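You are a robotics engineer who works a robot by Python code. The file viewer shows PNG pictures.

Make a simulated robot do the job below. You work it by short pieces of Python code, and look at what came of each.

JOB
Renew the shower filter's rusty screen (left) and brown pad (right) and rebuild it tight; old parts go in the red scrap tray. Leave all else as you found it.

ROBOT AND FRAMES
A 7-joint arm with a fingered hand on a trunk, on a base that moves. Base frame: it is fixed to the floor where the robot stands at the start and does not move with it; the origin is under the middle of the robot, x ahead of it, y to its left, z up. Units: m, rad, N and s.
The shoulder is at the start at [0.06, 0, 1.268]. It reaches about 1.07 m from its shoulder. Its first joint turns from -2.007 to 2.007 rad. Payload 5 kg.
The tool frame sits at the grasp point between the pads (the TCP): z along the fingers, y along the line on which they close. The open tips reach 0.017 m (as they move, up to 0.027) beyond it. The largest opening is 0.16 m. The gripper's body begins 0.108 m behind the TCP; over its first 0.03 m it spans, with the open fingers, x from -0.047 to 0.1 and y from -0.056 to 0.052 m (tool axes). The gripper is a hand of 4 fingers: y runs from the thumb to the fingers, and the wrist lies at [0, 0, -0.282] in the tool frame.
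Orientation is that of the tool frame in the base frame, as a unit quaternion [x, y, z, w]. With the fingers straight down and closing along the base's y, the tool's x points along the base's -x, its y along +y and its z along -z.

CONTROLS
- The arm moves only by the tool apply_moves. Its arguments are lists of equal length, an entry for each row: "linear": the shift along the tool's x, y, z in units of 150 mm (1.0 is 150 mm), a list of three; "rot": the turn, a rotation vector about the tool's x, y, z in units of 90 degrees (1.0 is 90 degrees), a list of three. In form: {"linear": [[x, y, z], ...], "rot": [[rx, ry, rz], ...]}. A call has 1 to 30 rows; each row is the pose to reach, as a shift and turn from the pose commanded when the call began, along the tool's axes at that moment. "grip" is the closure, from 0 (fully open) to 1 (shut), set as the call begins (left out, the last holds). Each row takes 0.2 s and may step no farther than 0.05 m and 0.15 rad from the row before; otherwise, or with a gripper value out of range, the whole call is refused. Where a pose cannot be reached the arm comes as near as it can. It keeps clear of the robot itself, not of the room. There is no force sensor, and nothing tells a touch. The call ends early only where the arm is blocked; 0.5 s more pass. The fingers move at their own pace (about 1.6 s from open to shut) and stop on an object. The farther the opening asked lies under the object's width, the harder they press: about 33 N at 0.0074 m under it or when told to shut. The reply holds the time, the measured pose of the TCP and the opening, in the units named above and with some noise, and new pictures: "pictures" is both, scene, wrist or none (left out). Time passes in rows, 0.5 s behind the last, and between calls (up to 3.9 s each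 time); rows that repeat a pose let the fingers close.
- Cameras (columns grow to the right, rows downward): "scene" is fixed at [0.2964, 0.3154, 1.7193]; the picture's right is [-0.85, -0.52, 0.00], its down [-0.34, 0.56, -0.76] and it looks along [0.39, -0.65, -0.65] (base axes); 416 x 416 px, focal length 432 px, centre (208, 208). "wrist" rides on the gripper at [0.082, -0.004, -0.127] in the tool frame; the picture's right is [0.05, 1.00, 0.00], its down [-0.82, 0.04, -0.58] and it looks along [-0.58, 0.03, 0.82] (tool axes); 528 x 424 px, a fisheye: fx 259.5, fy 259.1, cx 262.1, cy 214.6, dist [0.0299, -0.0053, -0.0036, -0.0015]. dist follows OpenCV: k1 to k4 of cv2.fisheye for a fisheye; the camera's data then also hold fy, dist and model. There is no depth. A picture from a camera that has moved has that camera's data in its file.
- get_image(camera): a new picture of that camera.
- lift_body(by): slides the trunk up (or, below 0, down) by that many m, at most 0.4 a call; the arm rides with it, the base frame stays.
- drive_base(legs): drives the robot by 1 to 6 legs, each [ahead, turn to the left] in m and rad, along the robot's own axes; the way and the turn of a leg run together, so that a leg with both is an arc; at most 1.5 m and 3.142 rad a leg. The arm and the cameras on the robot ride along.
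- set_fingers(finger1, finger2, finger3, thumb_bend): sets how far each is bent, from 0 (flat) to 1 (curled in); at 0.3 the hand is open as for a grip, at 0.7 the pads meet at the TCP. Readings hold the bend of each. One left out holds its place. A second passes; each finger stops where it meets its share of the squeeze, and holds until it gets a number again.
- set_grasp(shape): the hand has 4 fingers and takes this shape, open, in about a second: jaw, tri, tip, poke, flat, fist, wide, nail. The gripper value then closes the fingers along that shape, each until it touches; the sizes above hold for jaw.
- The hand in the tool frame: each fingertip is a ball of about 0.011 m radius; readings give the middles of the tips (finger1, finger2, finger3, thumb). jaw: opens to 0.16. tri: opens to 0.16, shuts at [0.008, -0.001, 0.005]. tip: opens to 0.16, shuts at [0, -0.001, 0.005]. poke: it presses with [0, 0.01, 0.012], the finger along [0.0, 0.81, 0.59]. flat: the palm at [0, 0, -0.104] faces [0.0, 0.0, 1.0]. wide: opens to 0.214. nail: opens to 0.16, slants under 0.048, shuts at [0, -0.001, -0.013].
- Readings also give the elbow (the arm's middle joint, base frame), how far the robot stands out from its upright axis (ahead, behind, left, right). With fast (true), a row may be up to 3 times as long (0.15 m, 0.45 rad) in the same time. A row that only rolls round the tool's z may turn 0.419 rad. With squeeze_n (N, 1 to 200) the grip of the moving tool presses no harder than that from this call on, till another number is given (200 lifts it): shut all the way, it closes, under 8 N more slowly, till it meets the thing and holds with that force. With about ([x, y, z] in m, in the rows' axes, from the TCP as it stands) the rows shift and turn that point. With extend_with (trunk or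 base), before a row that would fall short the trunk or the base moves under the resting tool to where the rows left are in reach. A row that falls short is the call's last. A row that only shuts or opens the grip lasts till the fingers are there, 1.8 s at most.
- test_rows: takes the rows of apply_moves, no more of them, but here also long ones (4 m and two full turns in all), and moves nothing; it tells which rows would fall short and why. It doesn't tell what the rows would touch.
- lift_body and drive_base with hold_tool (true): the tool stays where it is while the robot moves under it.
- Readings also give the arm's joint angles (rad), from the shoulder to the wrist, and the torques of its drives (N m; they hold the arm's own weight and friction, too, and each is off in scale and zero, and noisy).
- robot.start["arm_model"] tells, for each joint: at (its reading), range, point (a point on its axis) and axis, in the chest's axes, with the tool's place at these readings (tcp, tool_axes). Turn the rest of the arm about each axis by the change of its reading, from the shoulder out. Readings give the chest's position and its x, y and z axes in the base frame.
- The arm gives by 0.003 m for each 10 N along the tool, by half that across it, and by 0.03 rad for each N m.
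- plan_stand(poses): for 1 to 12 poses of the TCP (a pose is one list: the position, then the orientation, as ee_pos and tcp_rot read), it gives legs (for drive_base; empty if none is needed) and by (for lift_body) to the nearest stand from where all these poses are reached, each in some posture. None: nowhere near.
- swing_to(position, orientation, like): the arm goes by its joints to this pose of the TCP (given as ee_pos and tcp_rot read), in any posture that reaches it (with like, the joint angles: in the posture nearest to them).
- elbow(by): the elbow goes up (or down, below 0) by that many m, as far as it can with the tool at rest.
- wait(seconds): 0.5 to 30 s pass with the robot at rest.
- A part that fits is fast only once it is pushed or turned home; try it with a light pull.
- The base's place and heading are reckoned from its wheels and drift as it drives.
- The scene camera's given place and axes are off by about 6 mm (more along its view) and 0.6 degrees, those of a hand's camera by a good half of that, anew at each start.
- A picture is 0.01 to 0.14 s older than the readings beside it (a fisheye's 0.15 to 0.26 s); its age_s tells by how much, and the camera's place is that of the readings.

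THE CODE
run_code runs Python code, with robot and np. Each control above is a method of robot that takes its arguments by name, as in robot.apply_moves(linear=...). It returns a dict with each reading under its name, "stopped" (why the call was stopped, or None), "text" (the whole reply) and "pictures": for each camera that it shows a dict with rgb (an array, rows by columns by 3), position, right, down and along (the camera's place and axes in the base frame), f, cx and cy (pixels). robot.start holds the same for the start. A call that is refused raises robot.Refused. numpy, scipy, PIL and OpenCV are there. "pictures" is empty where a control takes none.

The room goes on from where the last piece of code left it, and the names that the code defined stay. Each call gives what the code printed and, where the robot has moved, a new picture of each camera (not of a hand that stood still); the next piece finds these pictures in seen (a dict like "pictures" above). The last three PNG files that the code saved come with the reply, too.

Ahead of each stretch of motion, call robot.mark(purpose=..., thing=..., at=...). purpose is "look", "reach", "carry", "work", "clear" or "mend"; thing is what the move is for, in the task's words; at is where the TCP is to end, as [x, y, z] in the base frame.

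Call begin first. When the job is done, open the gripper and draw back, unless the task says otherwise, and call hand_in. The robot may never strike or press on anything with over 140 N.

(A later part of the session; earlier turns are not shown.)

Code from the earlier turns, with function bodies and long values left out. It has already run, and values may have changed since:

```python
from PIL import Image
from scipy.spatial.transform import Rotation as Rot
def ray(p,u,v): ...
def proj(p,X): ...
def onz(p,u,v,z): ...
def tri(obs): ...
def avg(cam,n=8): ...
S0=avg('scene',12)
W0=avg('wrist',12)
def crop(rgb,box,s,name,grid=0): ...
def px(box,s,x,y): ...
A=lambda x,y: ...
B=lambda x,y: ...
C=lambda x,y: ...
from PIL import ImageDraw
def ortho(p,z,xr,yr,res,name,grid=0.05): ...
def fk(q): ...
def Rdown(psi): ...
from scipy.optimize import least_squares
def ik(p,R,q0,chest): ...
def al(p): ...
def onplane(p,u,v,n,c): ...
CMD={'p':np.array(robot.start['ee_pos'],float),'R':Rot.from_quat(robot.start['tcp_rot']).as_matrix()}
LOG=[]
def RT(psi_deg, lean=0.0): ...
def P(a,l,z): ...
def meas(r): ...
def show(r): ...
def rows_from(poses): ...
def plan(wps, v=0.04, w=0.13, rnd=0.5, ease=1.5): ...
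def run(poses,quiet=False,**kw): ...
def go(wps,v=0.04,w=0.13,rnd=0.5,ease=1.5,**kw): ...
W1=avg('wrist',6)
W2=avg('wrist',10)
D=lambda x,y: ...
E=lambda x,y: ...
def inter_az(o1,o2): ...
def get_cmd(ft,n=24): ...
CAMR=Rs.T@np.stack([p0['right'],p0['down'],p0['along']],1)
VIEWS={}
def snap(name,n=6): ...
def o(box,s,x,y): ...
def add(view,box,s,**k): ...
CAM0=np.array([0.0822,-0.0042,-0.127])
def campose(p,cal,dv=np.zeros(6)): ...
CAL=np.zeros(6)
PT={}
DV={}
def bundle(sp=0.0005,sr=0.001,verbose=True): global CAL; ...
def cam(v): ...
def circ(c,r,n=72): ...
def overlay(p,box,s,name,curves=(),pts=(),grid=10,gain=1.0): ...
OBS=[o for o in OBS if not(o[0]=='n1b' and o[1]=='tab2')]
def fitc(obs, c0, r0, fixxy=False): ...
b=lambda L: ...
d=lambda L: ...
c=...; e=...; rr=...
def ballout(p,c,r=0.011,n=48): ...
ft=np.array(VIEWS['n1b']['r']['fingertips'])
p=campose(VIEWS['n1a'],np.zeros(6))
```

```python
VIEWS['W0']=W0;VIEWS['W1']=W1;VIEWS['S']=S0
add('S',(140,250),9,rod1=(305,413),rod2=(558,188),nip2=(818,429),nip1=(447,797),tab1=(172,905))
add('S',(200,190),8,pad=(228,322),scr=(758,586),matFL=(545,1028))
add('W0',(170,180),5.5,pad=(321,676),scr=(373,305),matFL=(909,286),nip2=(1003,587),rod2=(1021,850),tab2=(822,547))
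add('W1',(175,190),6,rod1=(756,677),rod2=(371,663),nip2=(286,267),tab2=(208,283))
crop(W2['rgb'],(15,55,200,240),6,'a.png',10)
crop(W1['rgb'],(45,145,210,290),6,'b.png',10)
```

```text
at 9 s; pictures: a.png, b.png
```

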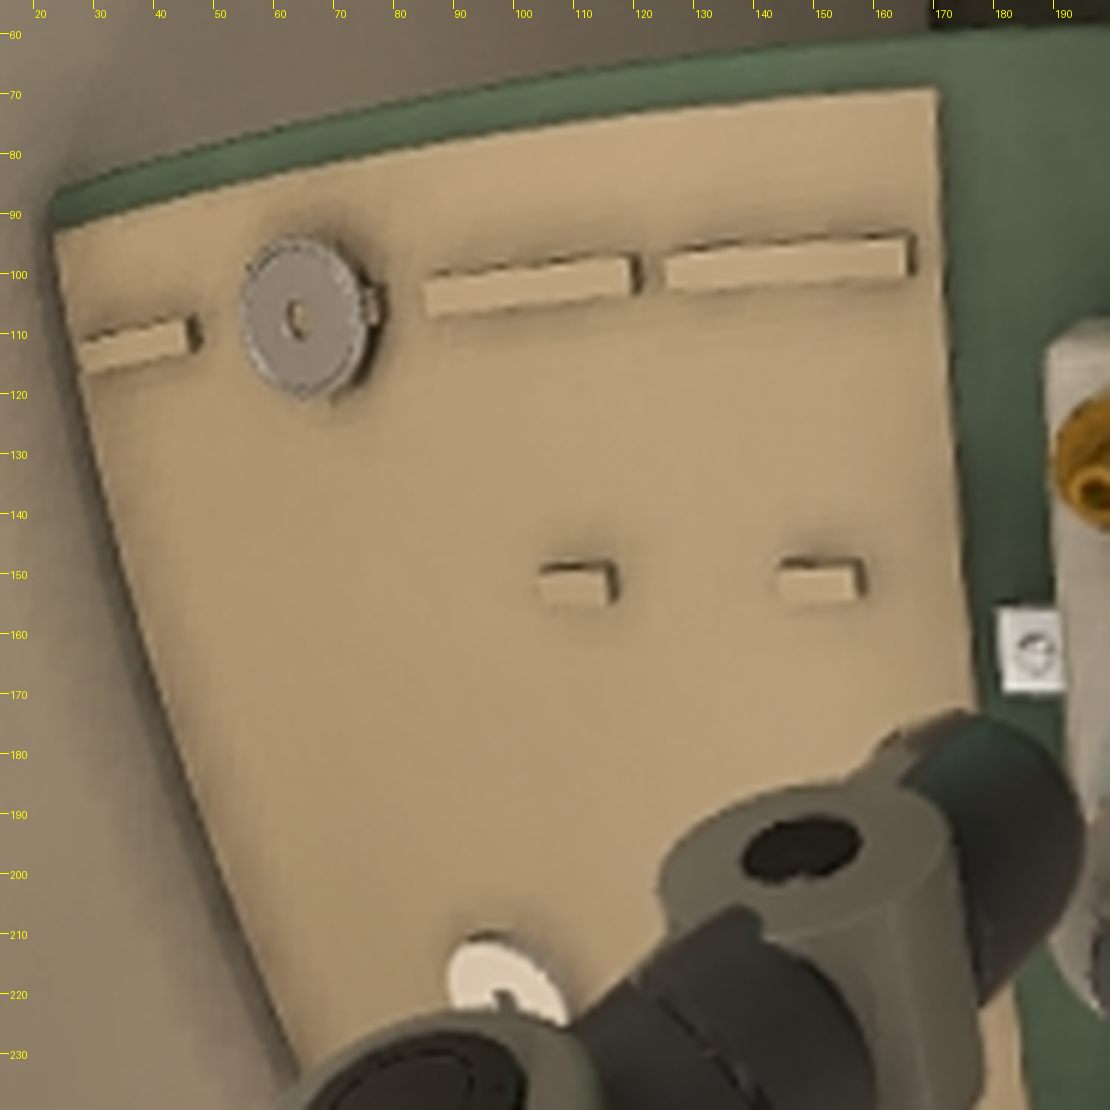

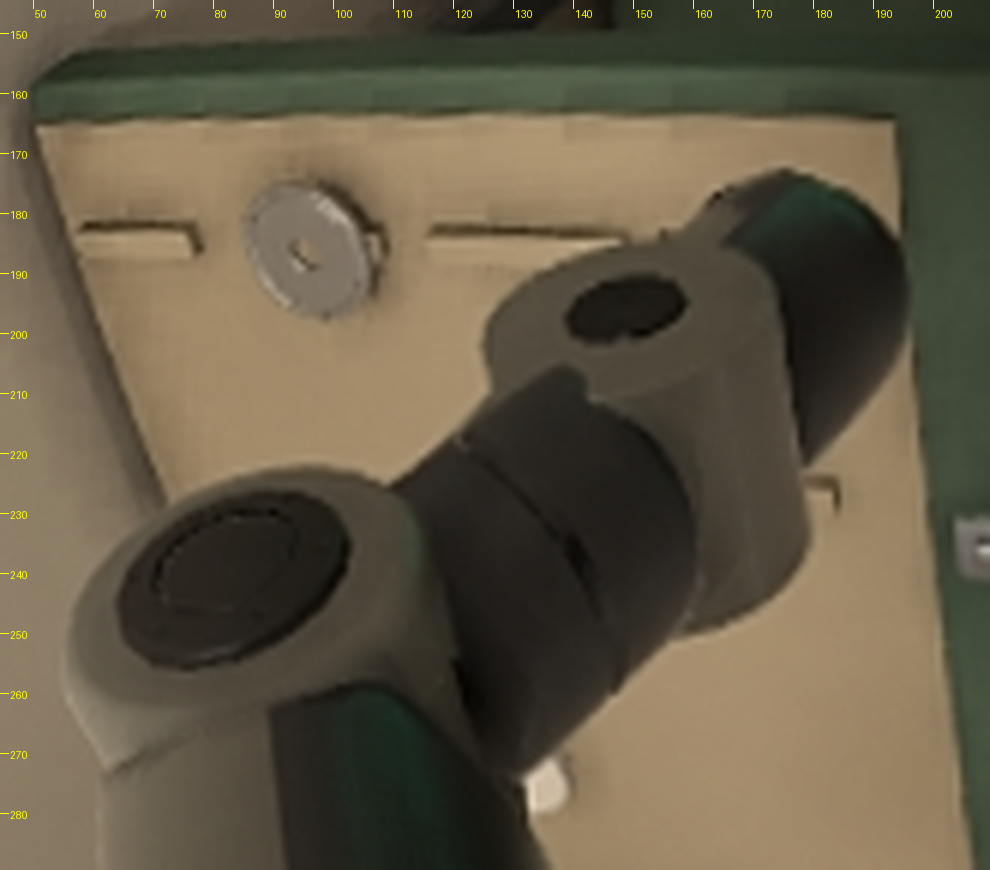

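```python
add('W2',(15,55),6,scr=(303,319),matFL=(937,88),matFR=(52,232),pad=(507,1002),rA=(575,588),rB=(817,583))
add('W1',(45,145),6,scr=(305,253),matFL=(895,121),matFR=(35,126))
add('S',(200,190),8,rA=(435,611),rB=(305,742),matFR=(1016,494))
add('W0',(170,180),5.5,rA=(531,490),rB=(712,513),matFR=(72,136))
add('n1a',(150,60),4.5,rA=(209,903),rB=(257,773))
PRE={'W0','W1'};SCAL=np.zeros(6);ODO=np.zeros(6)
def scenecam(p,sc):
    q=dict(p);R=Rot.from_rotvec(sc[3:]).as_matrix();q['position']=p['position']+sc[:3]
    for k in('right','down','along'):q[k]=R@p[k]
    return q
def bundle(sp=0.0006,sr=0.001,verbose=True):
    global CAL,SCAL,ODO
    vs=sorted({o[0] for o in OBS}-{'S'});ns=sorted({o[1] for o in OBS if sum(x[1]==o[1] for x in OBS)>1})
    X0=[PT[n] if n in PT else tri([(VIEWS[v],)+tuple(uv) for v,m,uv in OBS if m==n])[0] for n in ns]
    k=18+6*len(vs);ob=[o for o in OBS if o[1] in ns]
    def f(x):
        cal=x[:6];sc=x[6:12];od=x[12:18];dv=x[18:k].reshape(-1,6);X=x[k:].reshape(-1,3)
        cams={v:campose(VIEWS[v],cal,dv[i]+(od if v in PRE else 0)) for i,v in enumerate(vs)};cams['S']=scenecam(S0,sc)
        res=[(proj(cams[v],X[ns.index(n)])-uv)/0.35 for v,n,uv in ob]
        g=lambda n:X[ns.index(n)][2]
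        return np.r_[np.concatenate(res),cal[:3]/0.003,cal[3:]/0.005,sc[:3]/0.007,sc[3:]/0.01,od/np.array([.004,.003,.0005,.001,.001,.005]),(dv[:,:3]/sp).ravel(),(dv[:,3:]/sr).ravel(),
          np.array([g('rod1')-g('rod2'),g('nip1')-g('nip2'),g('matFL')-g('matFR'),g('rA')-g('rB'),g('tab1')-g('tab2')])/0.0005]
    s=least_squares(f,np.r_[CAL,SCAL,ODO,np.ravel([DV.get(v,np.zeros(6)) for v in vs]),np.ravel(X0)],x_scale=0.001,loss='soft_l1',f_scale=2)
    sd=np.sqrt(np.diag(np.linalg.inv(s.jac.T@s.jac)))
    CAL,SCAL,ODO=s.x[:6],s.x[6:12],s.x[12:18]
    for i,v in enumerate(vs): DV[v]=s.x[18+6*i:24+6*i]
    for i,n in enumerate(ns):
        PT[n]=s.x[k+3*i:k+3*i+3]
        if verbose: print(n,al(PT[n]),np.round(sd[k+3*i:k+3*i+3]*1000,1))
    m=len(ob)*2;e=np.linalg.norm(s.fun[:m].reshape(-1,2),axis=1)*.35
    print('cal',np.round(CAL*1000,1),np.round(sd[:6]*1000,1),'rms px',np.sqrt(np.mean(e**2)),[(o[0],o[1],round(x,1)) for o,x in zip(ob,e) if x>0.8])
    if verbose:
        print('scal',SCAL*1000,'odo',ODO*1000)
        for v in vs: print(v,np.round(DV[v]*1000,1))
def cam(v): return scenecam(S0,SCAL) if v=='S' else campose(VIEWS[v],CAL,DV.get(v,np.zeros(6))+(ODO if v in PRE else 0))
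bundle()
c,rr,e=fitc([(cam('n1a'),b([(499,410),(690,415),(594,502),(595,323)])),(cam('n1b'),b([(380,485),(595,485),(487,581),(487,390)])),(cam('W2'),d([(705,830),(903,830),(805,912),(805,748)]))],PT['rod1'],.015);print('nut top',al(c),rr,e)
c,rr,e=fitc([(cam('n1a'),b([(436,380),(746,375),(590,521),(590,232)])),(cam('n1b'),b([(318,440),(660,440),(487,592),(487,277)])),(cam('W2'),d([(630,770),(800,625)]))],PT['rod1'],.028);print('lid top',al(c),rr,e)
c,rr,e=fitc([(cam('n1a'),b([(565,145),(450,255),(678,225)])),(cam('n1b'),b([(495,171),(368,295),(620,290)])),(cam('W2'),d([(750,403),(607,530),(884,535)]))],PT['rod1']-[0,0,.1],.028,True);print('oring',al(c),rr,e)
```

```text
matFL [ 0.5178 -0.192   0.8526] [1.  0.8 3.3]
matFR [ 0.5148 -0.4784  0.8526] [1.7 1.6 3.4]
nip1 [0.594  0.0005 0.9222] [0.6 0.7 3.3]
nip2 [ 0.5922 -0.1413  0.922 ] [0.7 0.7 3.3]
pad [ 0.7716 -0.3655  0.8626] [1.6 1.6 3.7]
rA [ 0.6349 -0.3013  0.8604] [1.  1.1 3.5]
rB [ 0.6352 -0.2302  0.8604] [0.9 0.9 3.5]
rod1 [ 0.6585 -0.0257  0.9886] [0.6 0.6 3.2]
rod2 [ 0.657  -0.1168  0.9887] [0.6 0.7 3.2]
scr [ 0.5543 -0.3727  0.8633] [1.4 1.3 3.4]
tab1 [0.6591 0.0342 0.854 ] [0.7 0.8 3.6]
tab2 [ 0.6567 -0.1761  0.854 ] [0.9 0.9 3.6]
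cal [-3.8  4.1  0.5 -1.6  0.7  2.3] [0.9 0.7 2.9 1.8 2.5 3.2] rms px 0.37315090276668544 [('S', 'scr', np.float64(1.0)), ('W0', 'rod2', np.float64(1.2)), ('W0', 'tab2', np.float64(1.0))]
scal [-10.533    9.4055   2.2577  -0.5013  -8.9197  -9.8061] odo [-6.4378 -2.4303  0.3715 -0.842  -0.4257  0.4637]
W0 [ 0.1  0.1  0.2 -0.3 -0.5  0.1]
W1 [-0.2 -0.2  0.4 -0.5  0.1 -0.1]
W2 [ 0.5 -0.5 -1.3  0.6  0.2 -0.5]
n1a [0.2 2.1 0.4 0.5 0.1 0.6]
n1b [-0.5 -0.6 -0.  -0.3  0.1 -0.1]
nut top [ 0.6584 -0.0257  0.989 ] 0.016199867336264166 0.0002604509103762635
lid top [ 0.6587 -0.0257  0.9714] 0.028119342456717655 0.0003806204033331665
oring [ 0.6585 -0.0257  0.8814] 0.029605580017584367 0.00042996011931331076
at 9 s; pictures: none, as the robot has not moved
```

```python
R1=al(PT['rod1']);R2=al(PT['rod2'])
def over(c,psi,z,off=(0,-0.001),lean=0):
    # TCP pose such that tool point off=(x,y) lies on the vertical axis c=(a,l)
    R=RT(psi,lean);return P(c[0],c[1],z)-R@np.array([off[0],off[1],0]),R
r=go([over(R1,35,0.991)],v=0.02,grip=0.69);V=snap('n1c')
p=cam('n1c');ft=np.array(r['fingertips'])
overlay(p,(170,110,350,280),6,'a.png',[ballout(p,p['tp']+p['tR']@f) for f in ft]+[circ(PT['rod1'],.016),circ(PT['rod1']-[0,0,.0175],.028)],[PT['rod1']],gain=1.3)
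S=avg('scene',6);crop(S['rgb'],(140,250,240,350),9,'b.png',10)
```

```text
t 10.4 stopped None alz [ 0.6597 -0.0264  0.9901] err mm [ 0.6371  0.1122 -0.9   ] rot err [ 0.0005 -0.0019 -0.0001] w 0.0453
  q [-0.066, 0.555, -0.403, 2.065, 0.199, 0.691, 0.337] tau [0.3, -20.87, -3.55, -7.25, 0.17, -0.01, 0.03]
  bend [0.58, 0.58, 0.58, 0.59] tips [[0.0292, 0.034, 0.0062], [-0.0001, 0.0342, 0.0061], [-0.0297, 0.0338, 0.0057], [-0.0009, -0.0329, 0.0042]]
n1c cam in cmd frame [ 0.0825 -0.0051 -0.1269] rot [ 0.0042 -0.003   0.    ]
at 10 s; pictures: scene, wrist, a.png, b.png
```

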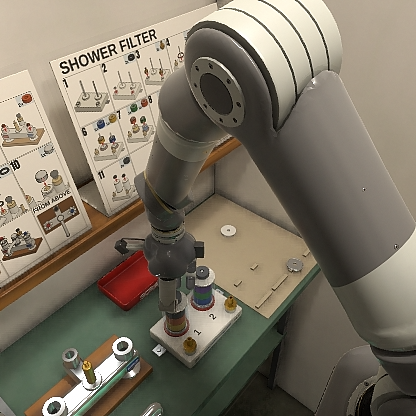

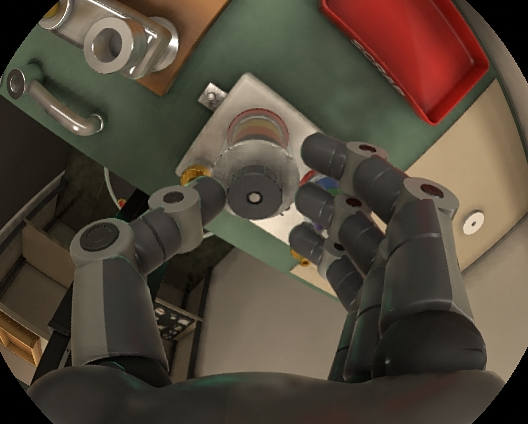

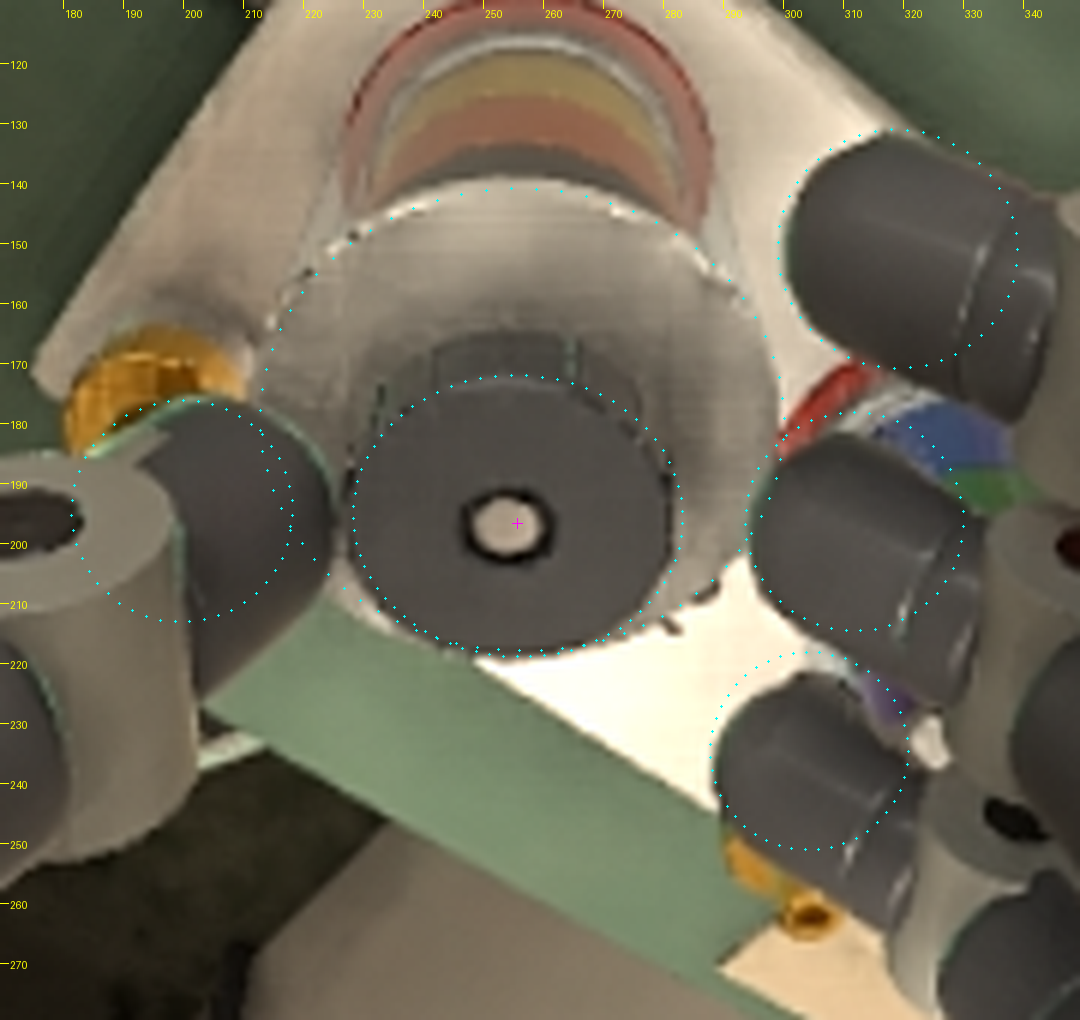

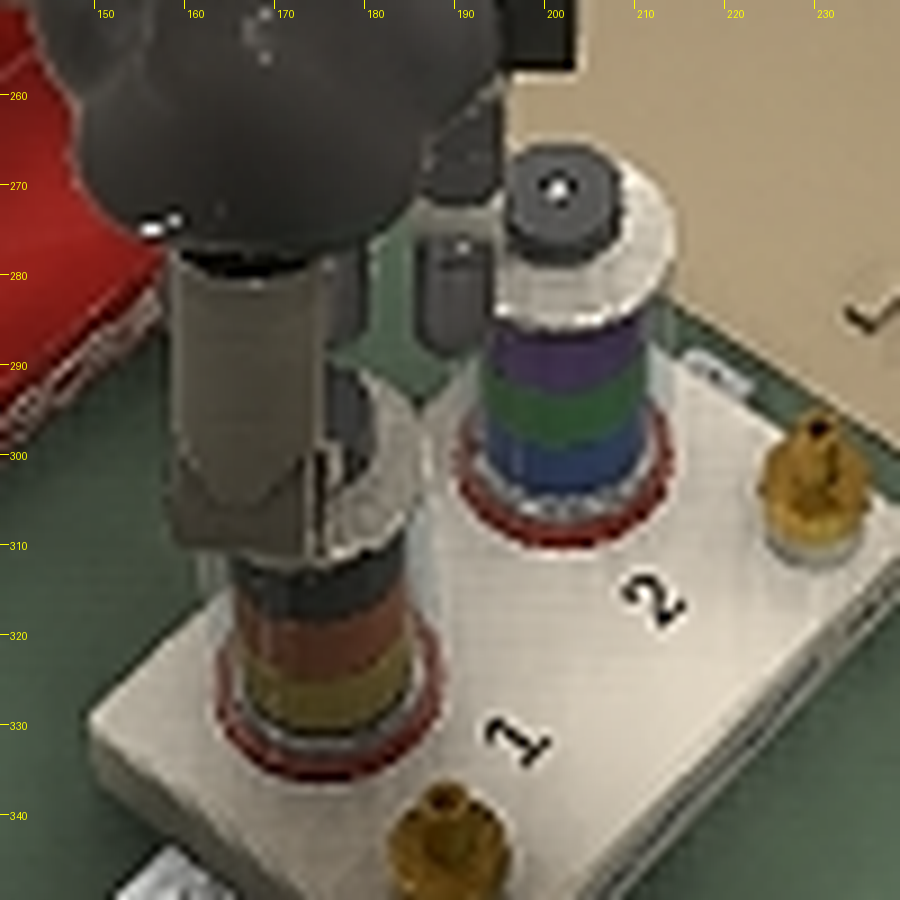

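```python
add('n1c',(170,110),6,rod1=(506,526),nip2=(810,917))
crop(V['rgb'],(190,70,240,120),12,'a.png',10);crop(V['rgb'],(450,195,500,245),12,'b.png',10)
WCMD=0.5
def campose(p,cal,dv=np.zeros(6)):
    Rc=np.stack([p['right'],p['down'],p['along']],1);Rt=Rot.from_matrix(Rc@CAMR.T).as_matrix();pt=p['position']-Rt@CAM0
    if 'cmd' in p:
        pt=pt+(p['cmd'][0]-pt)*WCMD;Rt=Rot.from_rotvec(Rot.from_matrix(p['cmd'][1]@Rt.T).as_rotvec()*WROT).as_matrix()@Rt
    Rt=Rot.from_rotvec(dv[3:]).as_matrix()@Rt;pt=pt+dv[:3]
    Rc=Rt@Rot.from_rotvec(cal[3:6]).as_matrix()@CAMR
    q=dict(p);q['position']=pt+Rt@(CAM0+cal[:3]);q['right'],q['down'],q['along']=Rc.T;q['tp']=pt;q['tR']=Rt
    return q
for WCMD,WROT in((0,0),(1,0),(1,1),(.7,.3)):
    print(WCMD,WROT);bundle(verbose=False);print(al(PT['rod1']),{v:np.round(DV[v]*1000,1) for v in DV if v not in PRE})
    p=cam('n1c');print('rod in tool',p['tR'].T@(PT['rod1']-p['tp']))
```

```text
0 0
cal [-3.5  4.3  0.5 -1.5  0.4  2.1] [0.9 0.7 2.8 1.7 2.4 3.2] rms px 0.3676895614339875 [('S', 'scr', np.float64(1.0)), ('W0', 'rod2', np.float64(1.2)), ('W0', 'tab2', np.float64(1.0))]
[ 0.6584 -0.0253  0.9887] {'W2': array([ 0.6, -0.5, -1.2,  0.7,  0.1, -0.5]), 'n1a': array([0. , 2.1, 0.4, 0.6, 0.1, 0.5]), 'n1b': array([-0.9, -0.2, -0. , -0.2,  0.1, -0.2]), 'n1c': array([ 0.3, -0.4, -0. , -0. ,  0. ,  0. ])}
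rod in tool [ 0.0001 -0.0004  0.0024]
1 0
cal [-3.4  3.3  0.3 -1.5  1.1  0.9] [0.8 0.6 2.8 1.7 2.4 3.1] rms px 0.3570068547295587 [('S', 'scr', np.float64(1.0)), ('W0', 'rod2', np.float64(1.2)), ('W0', 'tab2', np.float64(1.0))]
[ 0.6587 -0.0256  0.9885] {'W2': array([ 0.6,  0. , -0.5,  0.7,  0.1, -0.5]), 'n1a': array([-0.4,  0.5,  0.3,  0.4,  0.2,  0.6]), 'n1b': array([-0.2, -0.1, -0.1, -0.2,  0. , -0.2]), 'n1c': array([ 0.2, -0.4, -0. , -0. , -0. ,  0. ])}
rod in tool [ 0.0002 -0.0013  0.0025]
1 1
cal [-3.6  3.4  0.4 -0.2  0.2  0.7] [0.8 0.6 2.8 1.7 2.3 3.1] rms px 0.3428370650945555 [('S', 'scr', np.float64(1.0)), ('W0', 'rod2', np.float64(1.1)), ('W0', 'tab2', np.float64(0.9))]
[ 0.6585 -0.0257  0.9887] {'W2': array([ 0.6, -0.1, -0.4,  0.3,  0.1, -0.3]), 'n1a': array([-0.3,  0.6,  0.2,  0.6, -0.1,  0.3]), 'n1b': array([-0.3, -0.1, -0.2, -0.1,  0.1,  0.1]), 'n1c': array([ 0.2, -0.4,  0. , -0. ,  0.1, -0.1])}
rod in tool [-0.     -0.0013  0.0023]
0.7 0.3
cal [-3.4  3.7  0.4 -1.1  0.6  1.3] [0.9 0.6 2.8 1.7 2.4 3.1] rms px 0.3541734851678327 [('S', 'scr', np.float64(1.0)), ('W0', 'rod2', np.float64(1.2)), ('W0', 'tab2', np.float64(0.9))]
[ 0.6586 -0.0256  0.9886] {'W2': array([ 0.6, -0.2, -0.6,  0.6,  0.1, -0.5]), 'n1a': array([-0.2,  0.9,  0.3,  0.5,  0.1,  0.5]), 'n1b': array([-0.4, -0.2, -0.1, -0.2,  0.1, -0.1]), 'n1c': array([ 0.3, -0.4, -0. , -0. ,  0. , -0. ])}
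rod in tool [ 0.0001 -0.001   0.0024]
at 10 s; pictures: a.png, b.png
```

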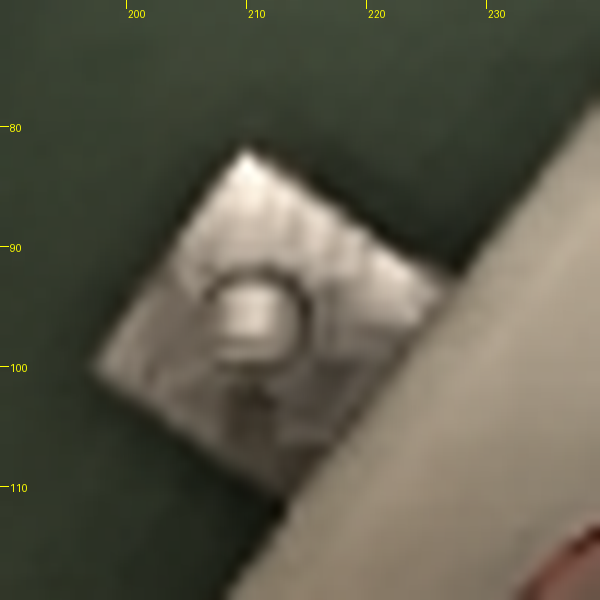

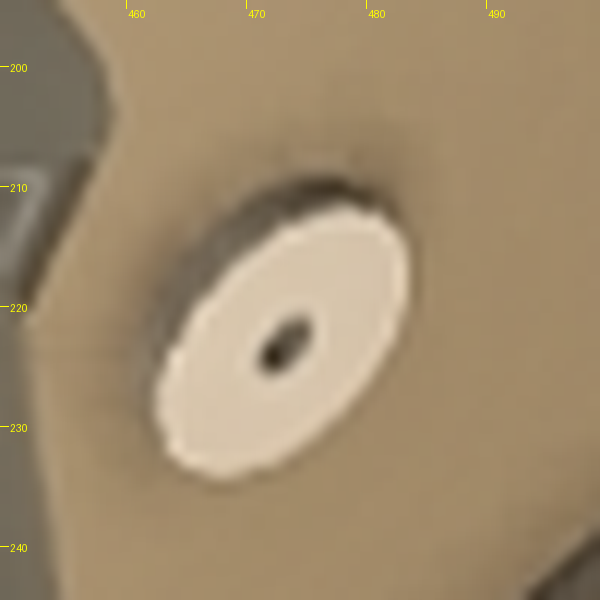

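```python
WCMD,WROT=.85,.8
add('n1c',(190,70),12,tab1=(255,316));add('n1c',(450,195),12,pad=(285,345))
bundle(verbose=False);R1=al(PT['rod1']);R2=al(PT['rod2']);print(R1,R2,al(PT['pad']))
def roll(c,psi0,psi1,z0,z1,step=0.33):
    n=int(np.ceil(abs(np.radians(psi1-psi0))/step))+1
    w=np.ones(n);w[0]=w[-1]=.5;s=np.cumsum(w)/w.sum()
    return [(P(c[0],c[1],z0+(z1-z0)*t),RT(psi0+(psi1-psi0)*t)) for t in s]
def test(poses):
    lin,rot=rows_from(poses);print(robot.test_rows(linear=lin,rot=rot)['text'].split('\n')[0])
ZN=0.990
robot.mark(purpose='work',thing='left nut: unscrew',at=P(R1[0],R1[1],ZN).tolist())
r=run([(P(R1[0],R1[1],ZN),RT(35))]*3,grip=0.87);V=snap('n1d')
test(roll(R1,35,235,ZN,ZN))
crop(V['rgb']*1.3,(170,110,350,280),6,'a.png',10)
```

```text
cal [-3.7  3.5  0.5 -0.8  0.3  1. ] [0.8 0.6 2.8 1.2 2.1 3.1] rms px 0.3421961893618353 [('S', 'scr', np.float64(1.0)), ('W0', 'rod2', np.float64(1.2)), ('W0', 'tab2', np.float64(0.9))]
[ 0.6585 -0.0257  0.9889] [ 0.6574 -0.1167  0.9887] [ 0.7722 -0.3653  0.8621]
t 11.5 stopped None alz [ 0.6571 -0.022   0.9913] err mm [-1.4525  3.6629  1.3   ] rot err [-0.003  -0.0048 -0.004 ] w 0.0237
  q [-0.077, 0.552, -0.403, 2.073, 0.201, 0.681, 0.347] tau [1.67, -20.97, -6.82, -9.81, -0.23, -1.61, 0.22]
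  bend [0.72, 0.62, 0.72, 0.64] tips [[0.0296, 0.0087, 0.0007], [-0.0008, 0.0268, 0.0059], [-0.0302, 0.009, 0.0009], [-0.0001, -0.0224, 0.0014]]
n1d cam in cmd frame [ 0.0817 -0.0085 -0.128 ] rot [-0.002  -0.005  -0.0029]
every row is in reach
at 11 s; pictures: scene, wrist, a.png
```

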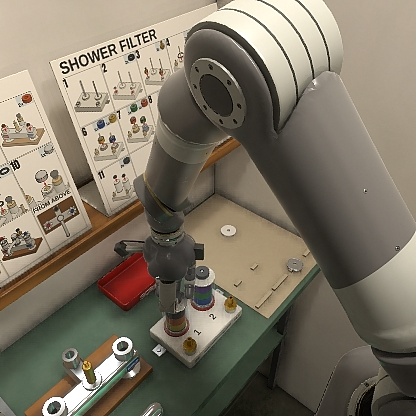

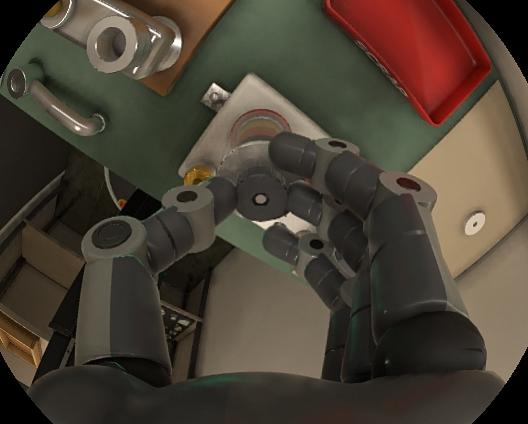

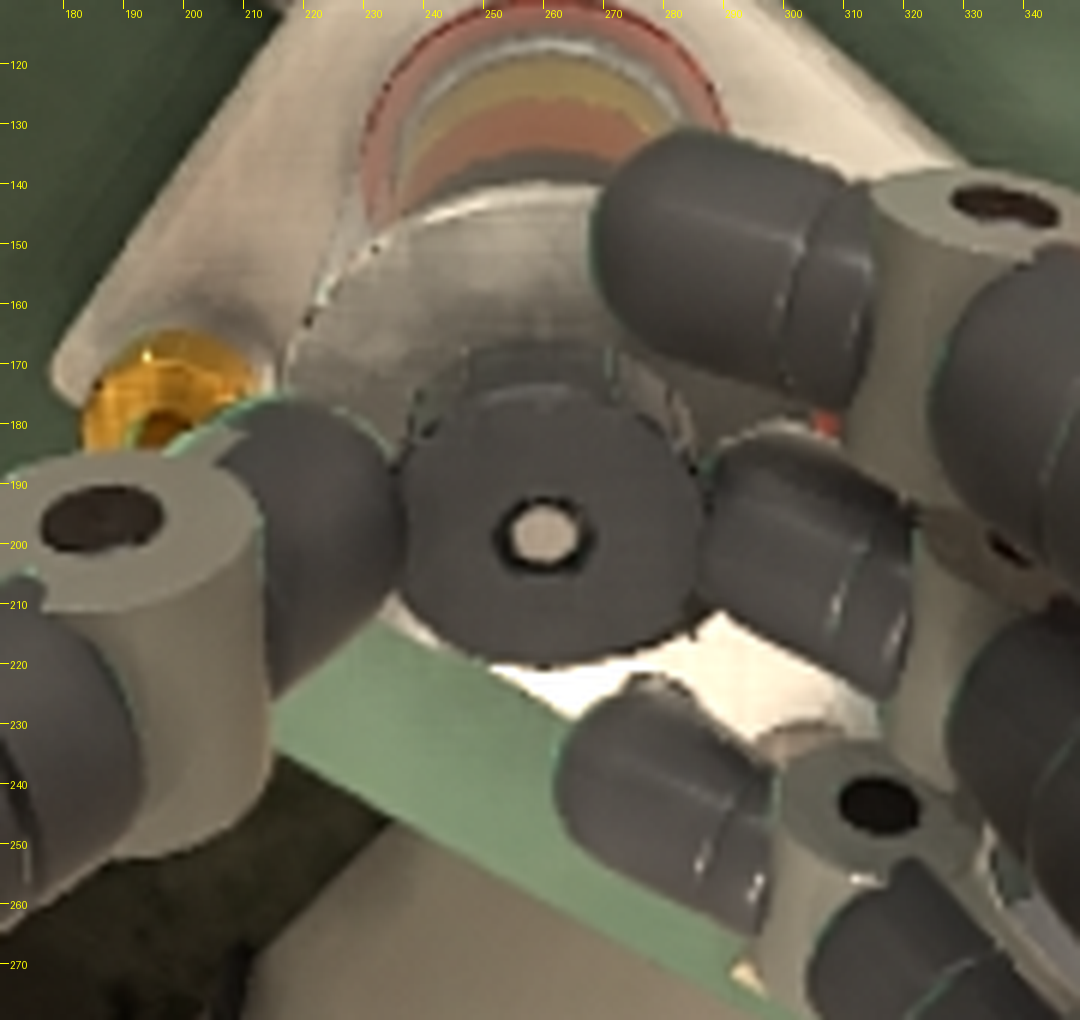

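```python
def roll(c,psi0,psi1,z0,z1,step=0.33,off=(0,0)):
    n=int(np.ceil(abs(np.radians(psi1-psi0))/step))+1
    w=np.ones(n);w[0]=w[-1]=.5;s=np.cumsum(w)/w.sum()
    return [over(c,psi0+(psi1-psi0)*t,z0+(z1-z0)*t,off) for t in s]
OFFN=(0,0.002)
try:
    r=run(roll(R1,35,235,ZN,ZN+0.0005,off=OFFN))
except robot.Refused as e:
    print('refused',e)
    r=run(roll(R1,35,235,ZN,ZN+0.0005,off=(0,0))if False else [],quiet=True) if False else None
if r is not None:
    V=snap('n1e');crop(V['rgb']*1.3,(170,110,350,280),6,'a.png',10)
```

```text
refused row 1 steps farther than a row can; nothing moved
at 11 s; pictures: scene, wrist
```

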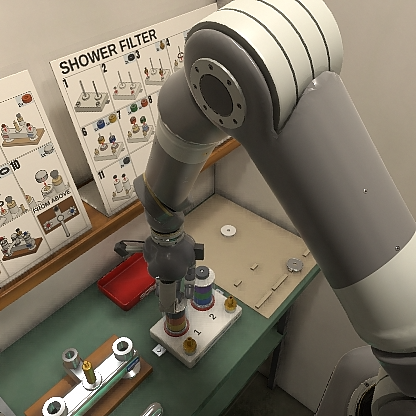

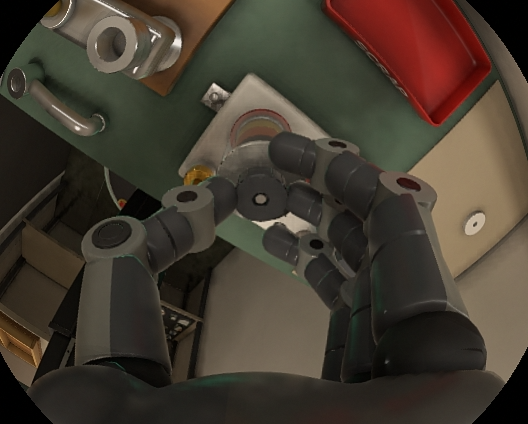

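```python
def run_about(poses,ab,quiet=False,**kw):
    kw.setdefault('pictures','none');ab=np.array(ab,float)
    lin,rot=rows_from(poses)
    lin=[np.round((CMD['R'].T@(p+R@ab-CMD['p'])-ab)/0.15,7).tolist() for p,R in poses];rot=np.round(rot,7).tolist()
    r=robot.apply_moves(linear=lin,rot=rot,about=ab.tolist(),**kw)
    CMD['p'],CMD['R']=poses[-1][0].copy(),poses[-1][1].copy();LOG.append({k:v for k,v in r.items() if k!='pictures'})
    if r['stopped']: print('STOPPED',r['text']);show(r);raise RuntimeError('stopped')
    if not quiet: show(r)
    return r
poses=[over(R1,40,ZN,OFFN)]+roll(R1,40,235,ZN,ZN,step=0.3,off=OFFN)
try: r=run_about(poses,[0,0.002,0])
except robot.Refused as e:
    print('refused',e); r=run(poses,fast=True)
V=snap('n1e');crop(V['rgb']*1.3,(170,110,350,280),6,'a.png',10)
```

```text
t 14.8 stopped None alz [ 0.6621 -0.026   0.9911] err mm [1.8833 0.8303 1.1   ] rot err [-0.0021 -0.0052 -0.007 ] w 0.023
  q [0.656, 0.562, 0.438, 2.061, -0.579, 0.695, -2.505] tau [1.15, -19.14, 1.65, -5.51, 0.01, 0.37, -0.06]
  bend [0.67, 0.62, 0.67, 0.64] tips [[0.0295, 0.0182, 0.0051], [0.0, 0.026, 0.0069], [-0.0294, 0.0183, 0.0048], [0.0006, -0.0237, 0.0042]]
n1e cam in cmd frame [ 0.0818 -0.005  -0.1278] rot [-0.0019 -0.0064 -0.0091]
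at 15 s; pictures: scene, wrist, a.png
```

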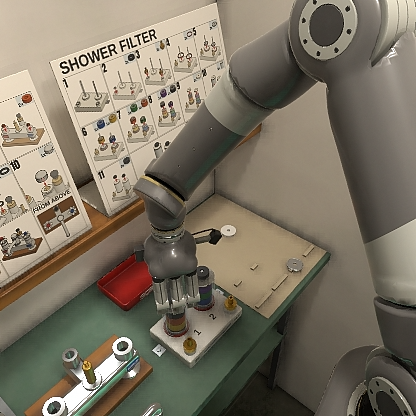

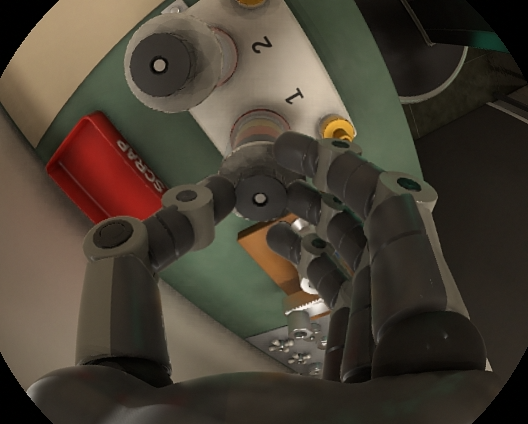

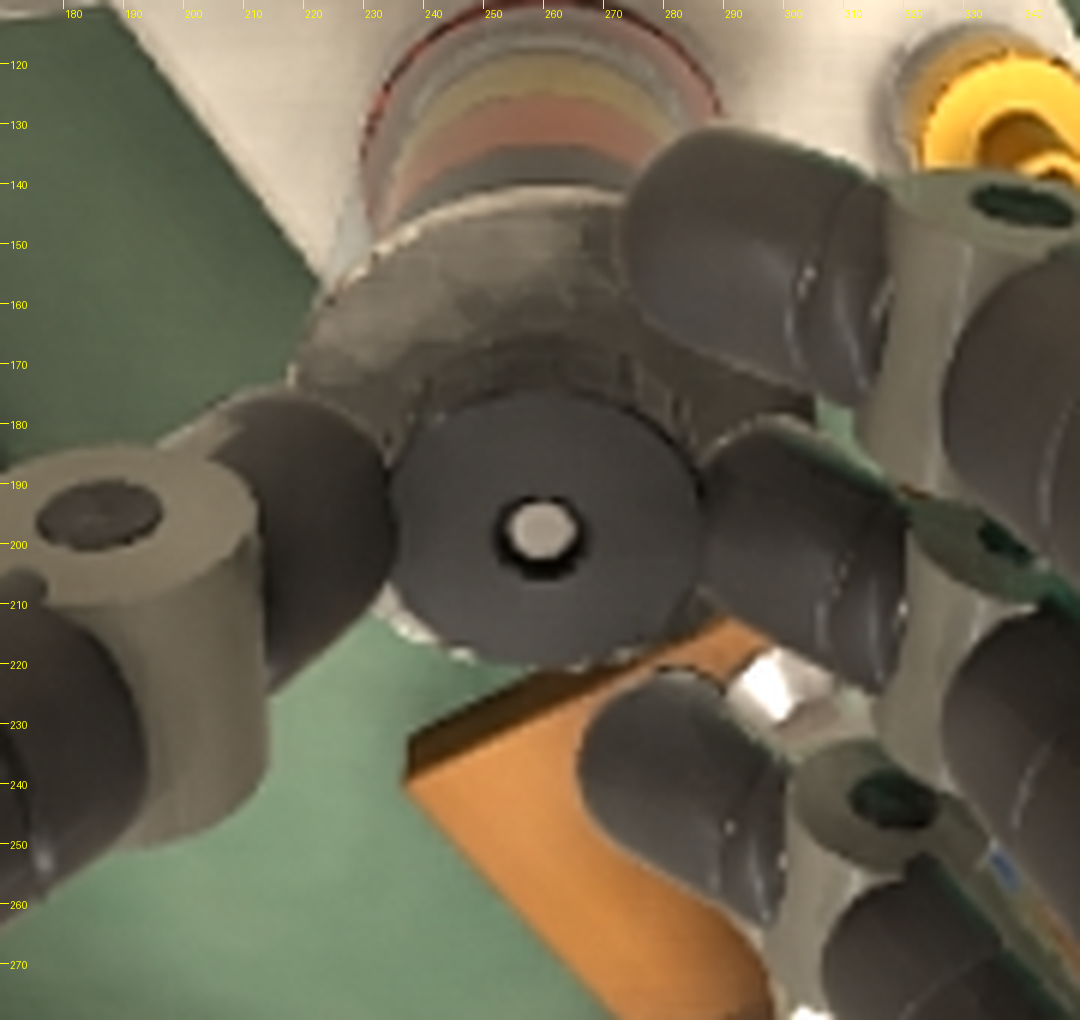

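```python
for e in(265,280,295,310): test(roll(R1,235,e,ZN,ZN,step=.3,off=OFFN))
crop(V['rgb'],(130,35,200,100),10,'a.png',10)
crop(V['rgb']*1.5,(240,180,280,220),20,'b.png',10)
crop(VIEWS['n1d']['rgb']*1.5,(240,180,280,220),20,'c.png',10)
```

```text
every row is in reach
every row is in reach
would fall short: row 5 (row 5: joint 7 at its end (1 is at the shoulder); short by 0.0 m and 0.105 rad; another posture of the arm reaches the last pose; with extend_with the robot looks for a place from which the rows are in reach)
would fall short: row 5, 6 (row 5: joint 7 at its end (1 is at the shoulder); short by 0.0 m and 0.244 rad; another posture of the arm reaches the last pose; with extend_with the robot looks for a place from which the rows are in reach)
at 15 s; pictures: scene, wrist, a.png, b.png, c.png
```

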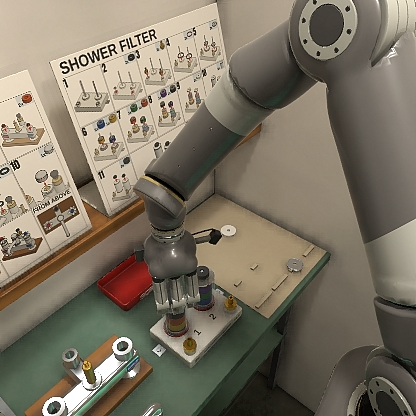

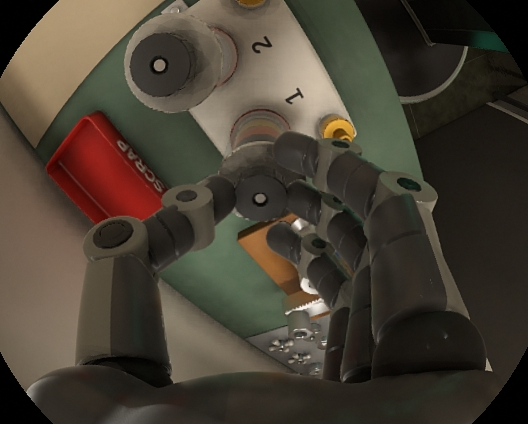

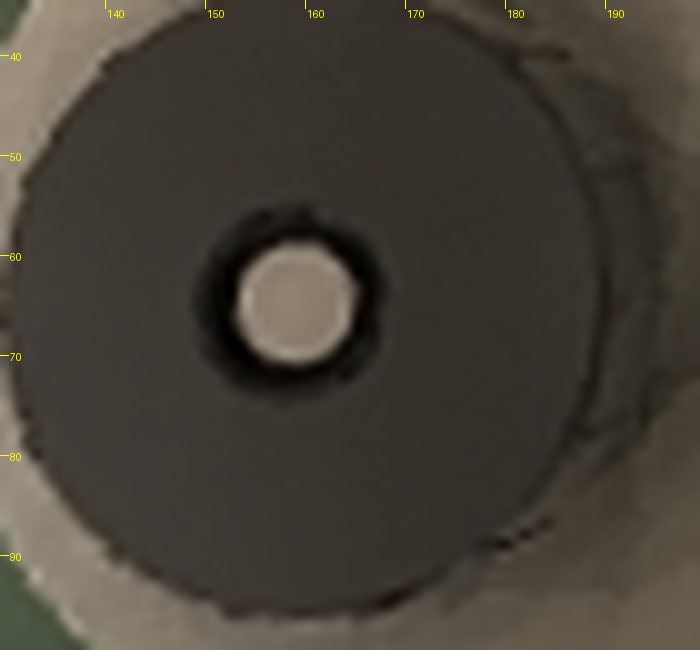

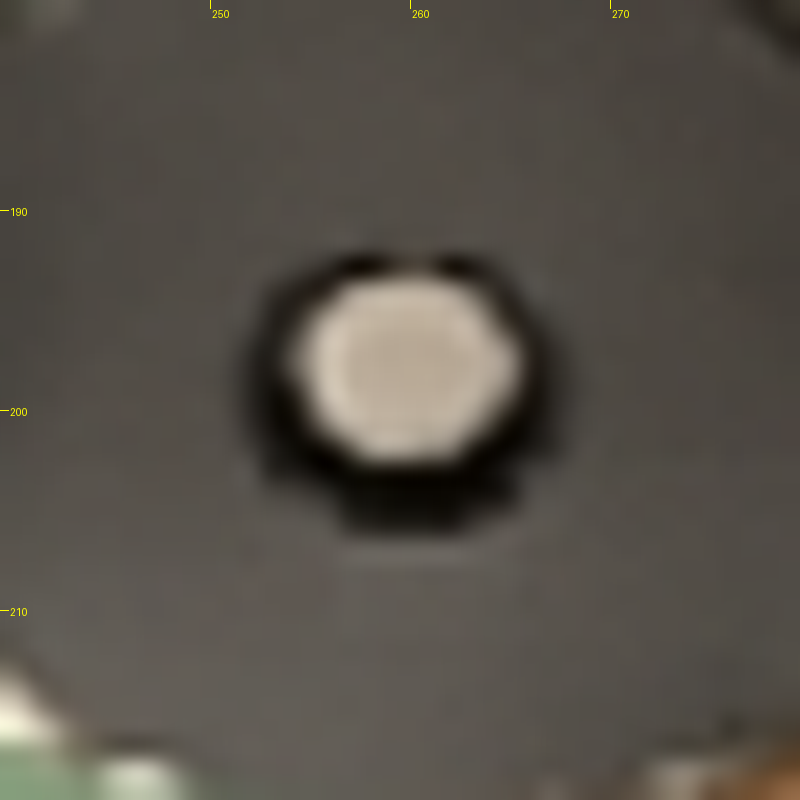

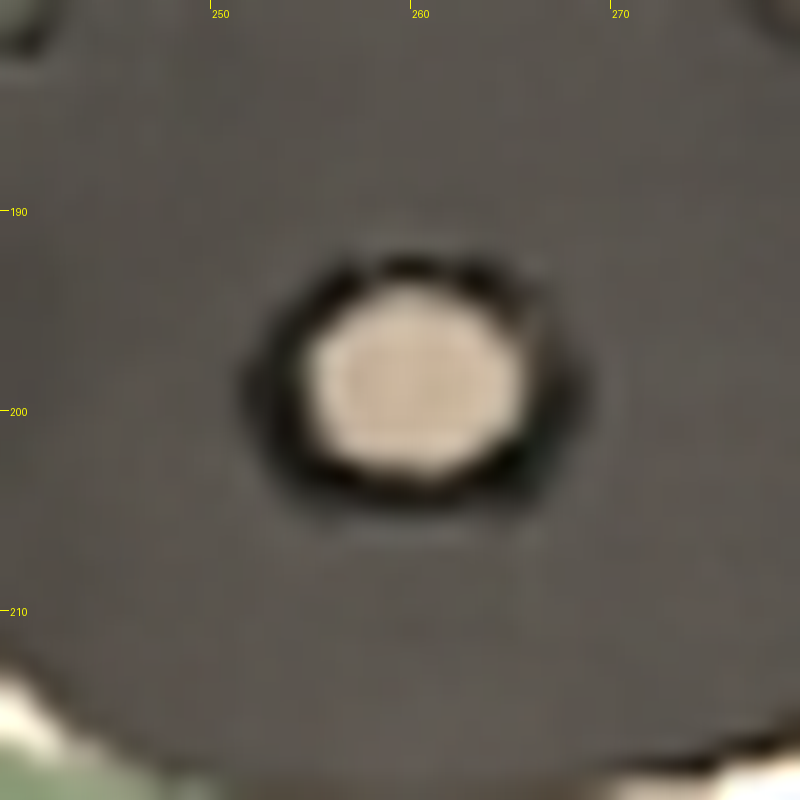

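```python
add('n1e',(130,35),10,rod2=(297,302));add('n1e',(240,180),20,rod1=(410,368))
AB=[0,0.002,0]
def stroke(c,p0,p1,z0,z1,**kw):
    poses=roll(c,p0,p1,z0,z1,step=0.36,off=OFFN)
    try: return run_about(poses,AB,**kw)
    except robot.Refused as e:
        print('(fast rows)');return run(poses,fast=True,**kw)
def hold(n=1,**kw): return run([(CMD['p'].copy(),CMD['R'].copy())]*n,**kw)
robot.mark(purpose='work',thing='left nut: unscrew',at=P(R1[0],R1[1],ZN+.004).tolist())
r=stroke(R1,235,275,ZN,ZN+.001,quiet=True)
r=hold(1,grip=0.68,quiet=True);print(r['time_s'],r['grip_width'])
r=stroke(R1,275,35,ZN+.001,ZN+.001)
r=hold(1,grip=0.87)
r=stroke(R1,35,275,ZN+.001,ZN+.0045)
V=snap('n1f');crop(V['rgb']*1.3,(170,110,350,280),6,'a.png',10)
```

```text
17.2 0.0513
t 20.2 stopped None alz [ 0.6572 -0.0241  0.9921] err mm [-0.1787 -0.0811  1.1   ] rot err [0.0015 0.0024 0.0042] w 0.0513
  q [0.098, 0.52, -0.206, 2.075, 0.03, 0.653, 0.508] tau [0.91, -20.55, -1.7, -7.4, 0.05, -0.15, -0.01]
  bend [0.57, 0.57, 0.57, 0.57] tips [[0.0298, 0.0357, 0.0059], [-0.0001, 0.0356, 0.0056], [-0.029, 0.0358, 0.0059], [-0.0004, -0.0376, 0.0043]]
t 21.5 stopped None alz [ 0.6561 -0.0212  0.992 ] err mm [-1.2501  2.8892  1.    ] rot err [-0.0043  0.001  -0.004 ] w 0.0244
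  q [0.091, 0.518, -0.206, 2.082, 0.028, 0.644, 0.511] tau [1.75, -22.11, -5.01, -9.83, -0.43, -1.2, 0.13]
  bend [0.72, 0.61, 0.72, 0.64] tips [[0.0302, 0.0095, 0.0011], [-0.0002, 0.028, 0.0061], [-0.0298, 0.0087, 0.0017], [-0.0007, -0.02, 0.0019]]
t 24.6 stopped None alz [ 0.6611 -0.0248  0.9943] err mm [ 0.5381  0.6697 -0.2   ] rot err [ 0.      0.     -0.0027] w 0.022
  q [0.901, 0.649, 0.744, 2.065, -0.904, 0.805, -2.986] tau [1.76, -20.9, 4.41, -6.87, -0.05, 0.38, 0.01]
  bend [0.66, 0.62, 0.66, 0.64] tips [[0.03, 0.0186, 0.0051], [0.0003, 0.0253, 0.007], [-0.0303, 0.0191, 0.0054], [-0.0006, -0.0239, 0.0042]]
n1f cam in cmd frame [ 0.0813 -0.0043 -0.1274] rot [ 0.0007 -0.0022 -0.0025]
at 25 s; pictures: scene, wrist, a.png
```

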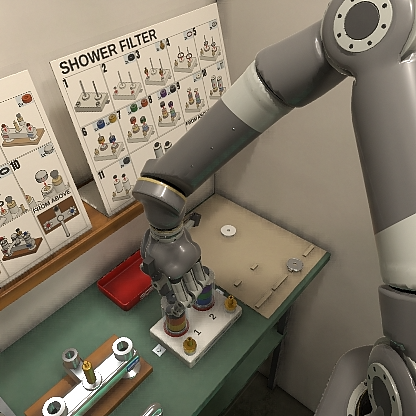

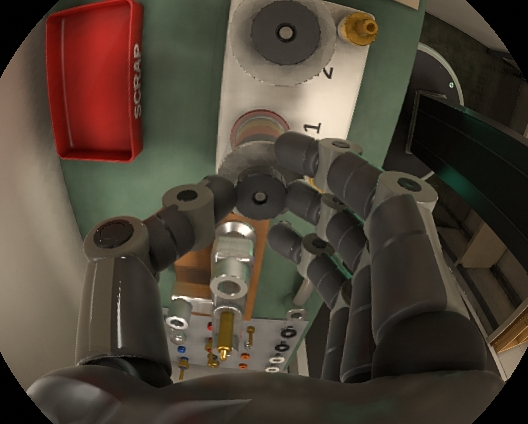

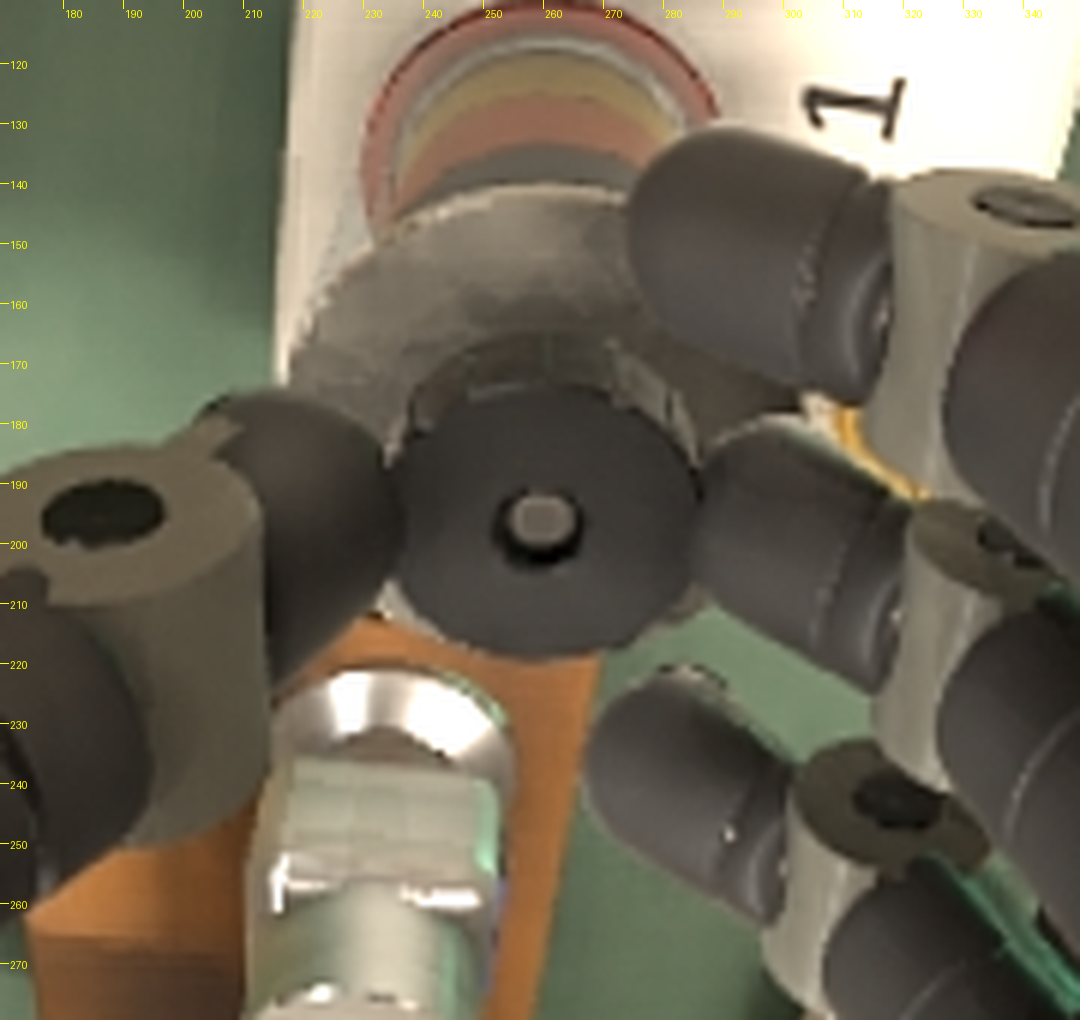

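```python
ims=[]
for k in('n1c','n1d','n1e','n1f'):
    ims.append(crop(np.clip(VIEWS[k]['rgb']*1.8,0,255),(225,160,295,230),8,'tmp.png',10))
im=Image.new('RGB',(1120,1120))
for i,x in enumerate(ims): im.paste(x,(560*(i%2),560*(i//2)))
im.save('a.png')
import os;os.remove('tmp.png')
crop(V['rgb'],(240,0,390,90),7,'b.png',10)
```

```text
at 25 s; pictures: a.png, b.png
```

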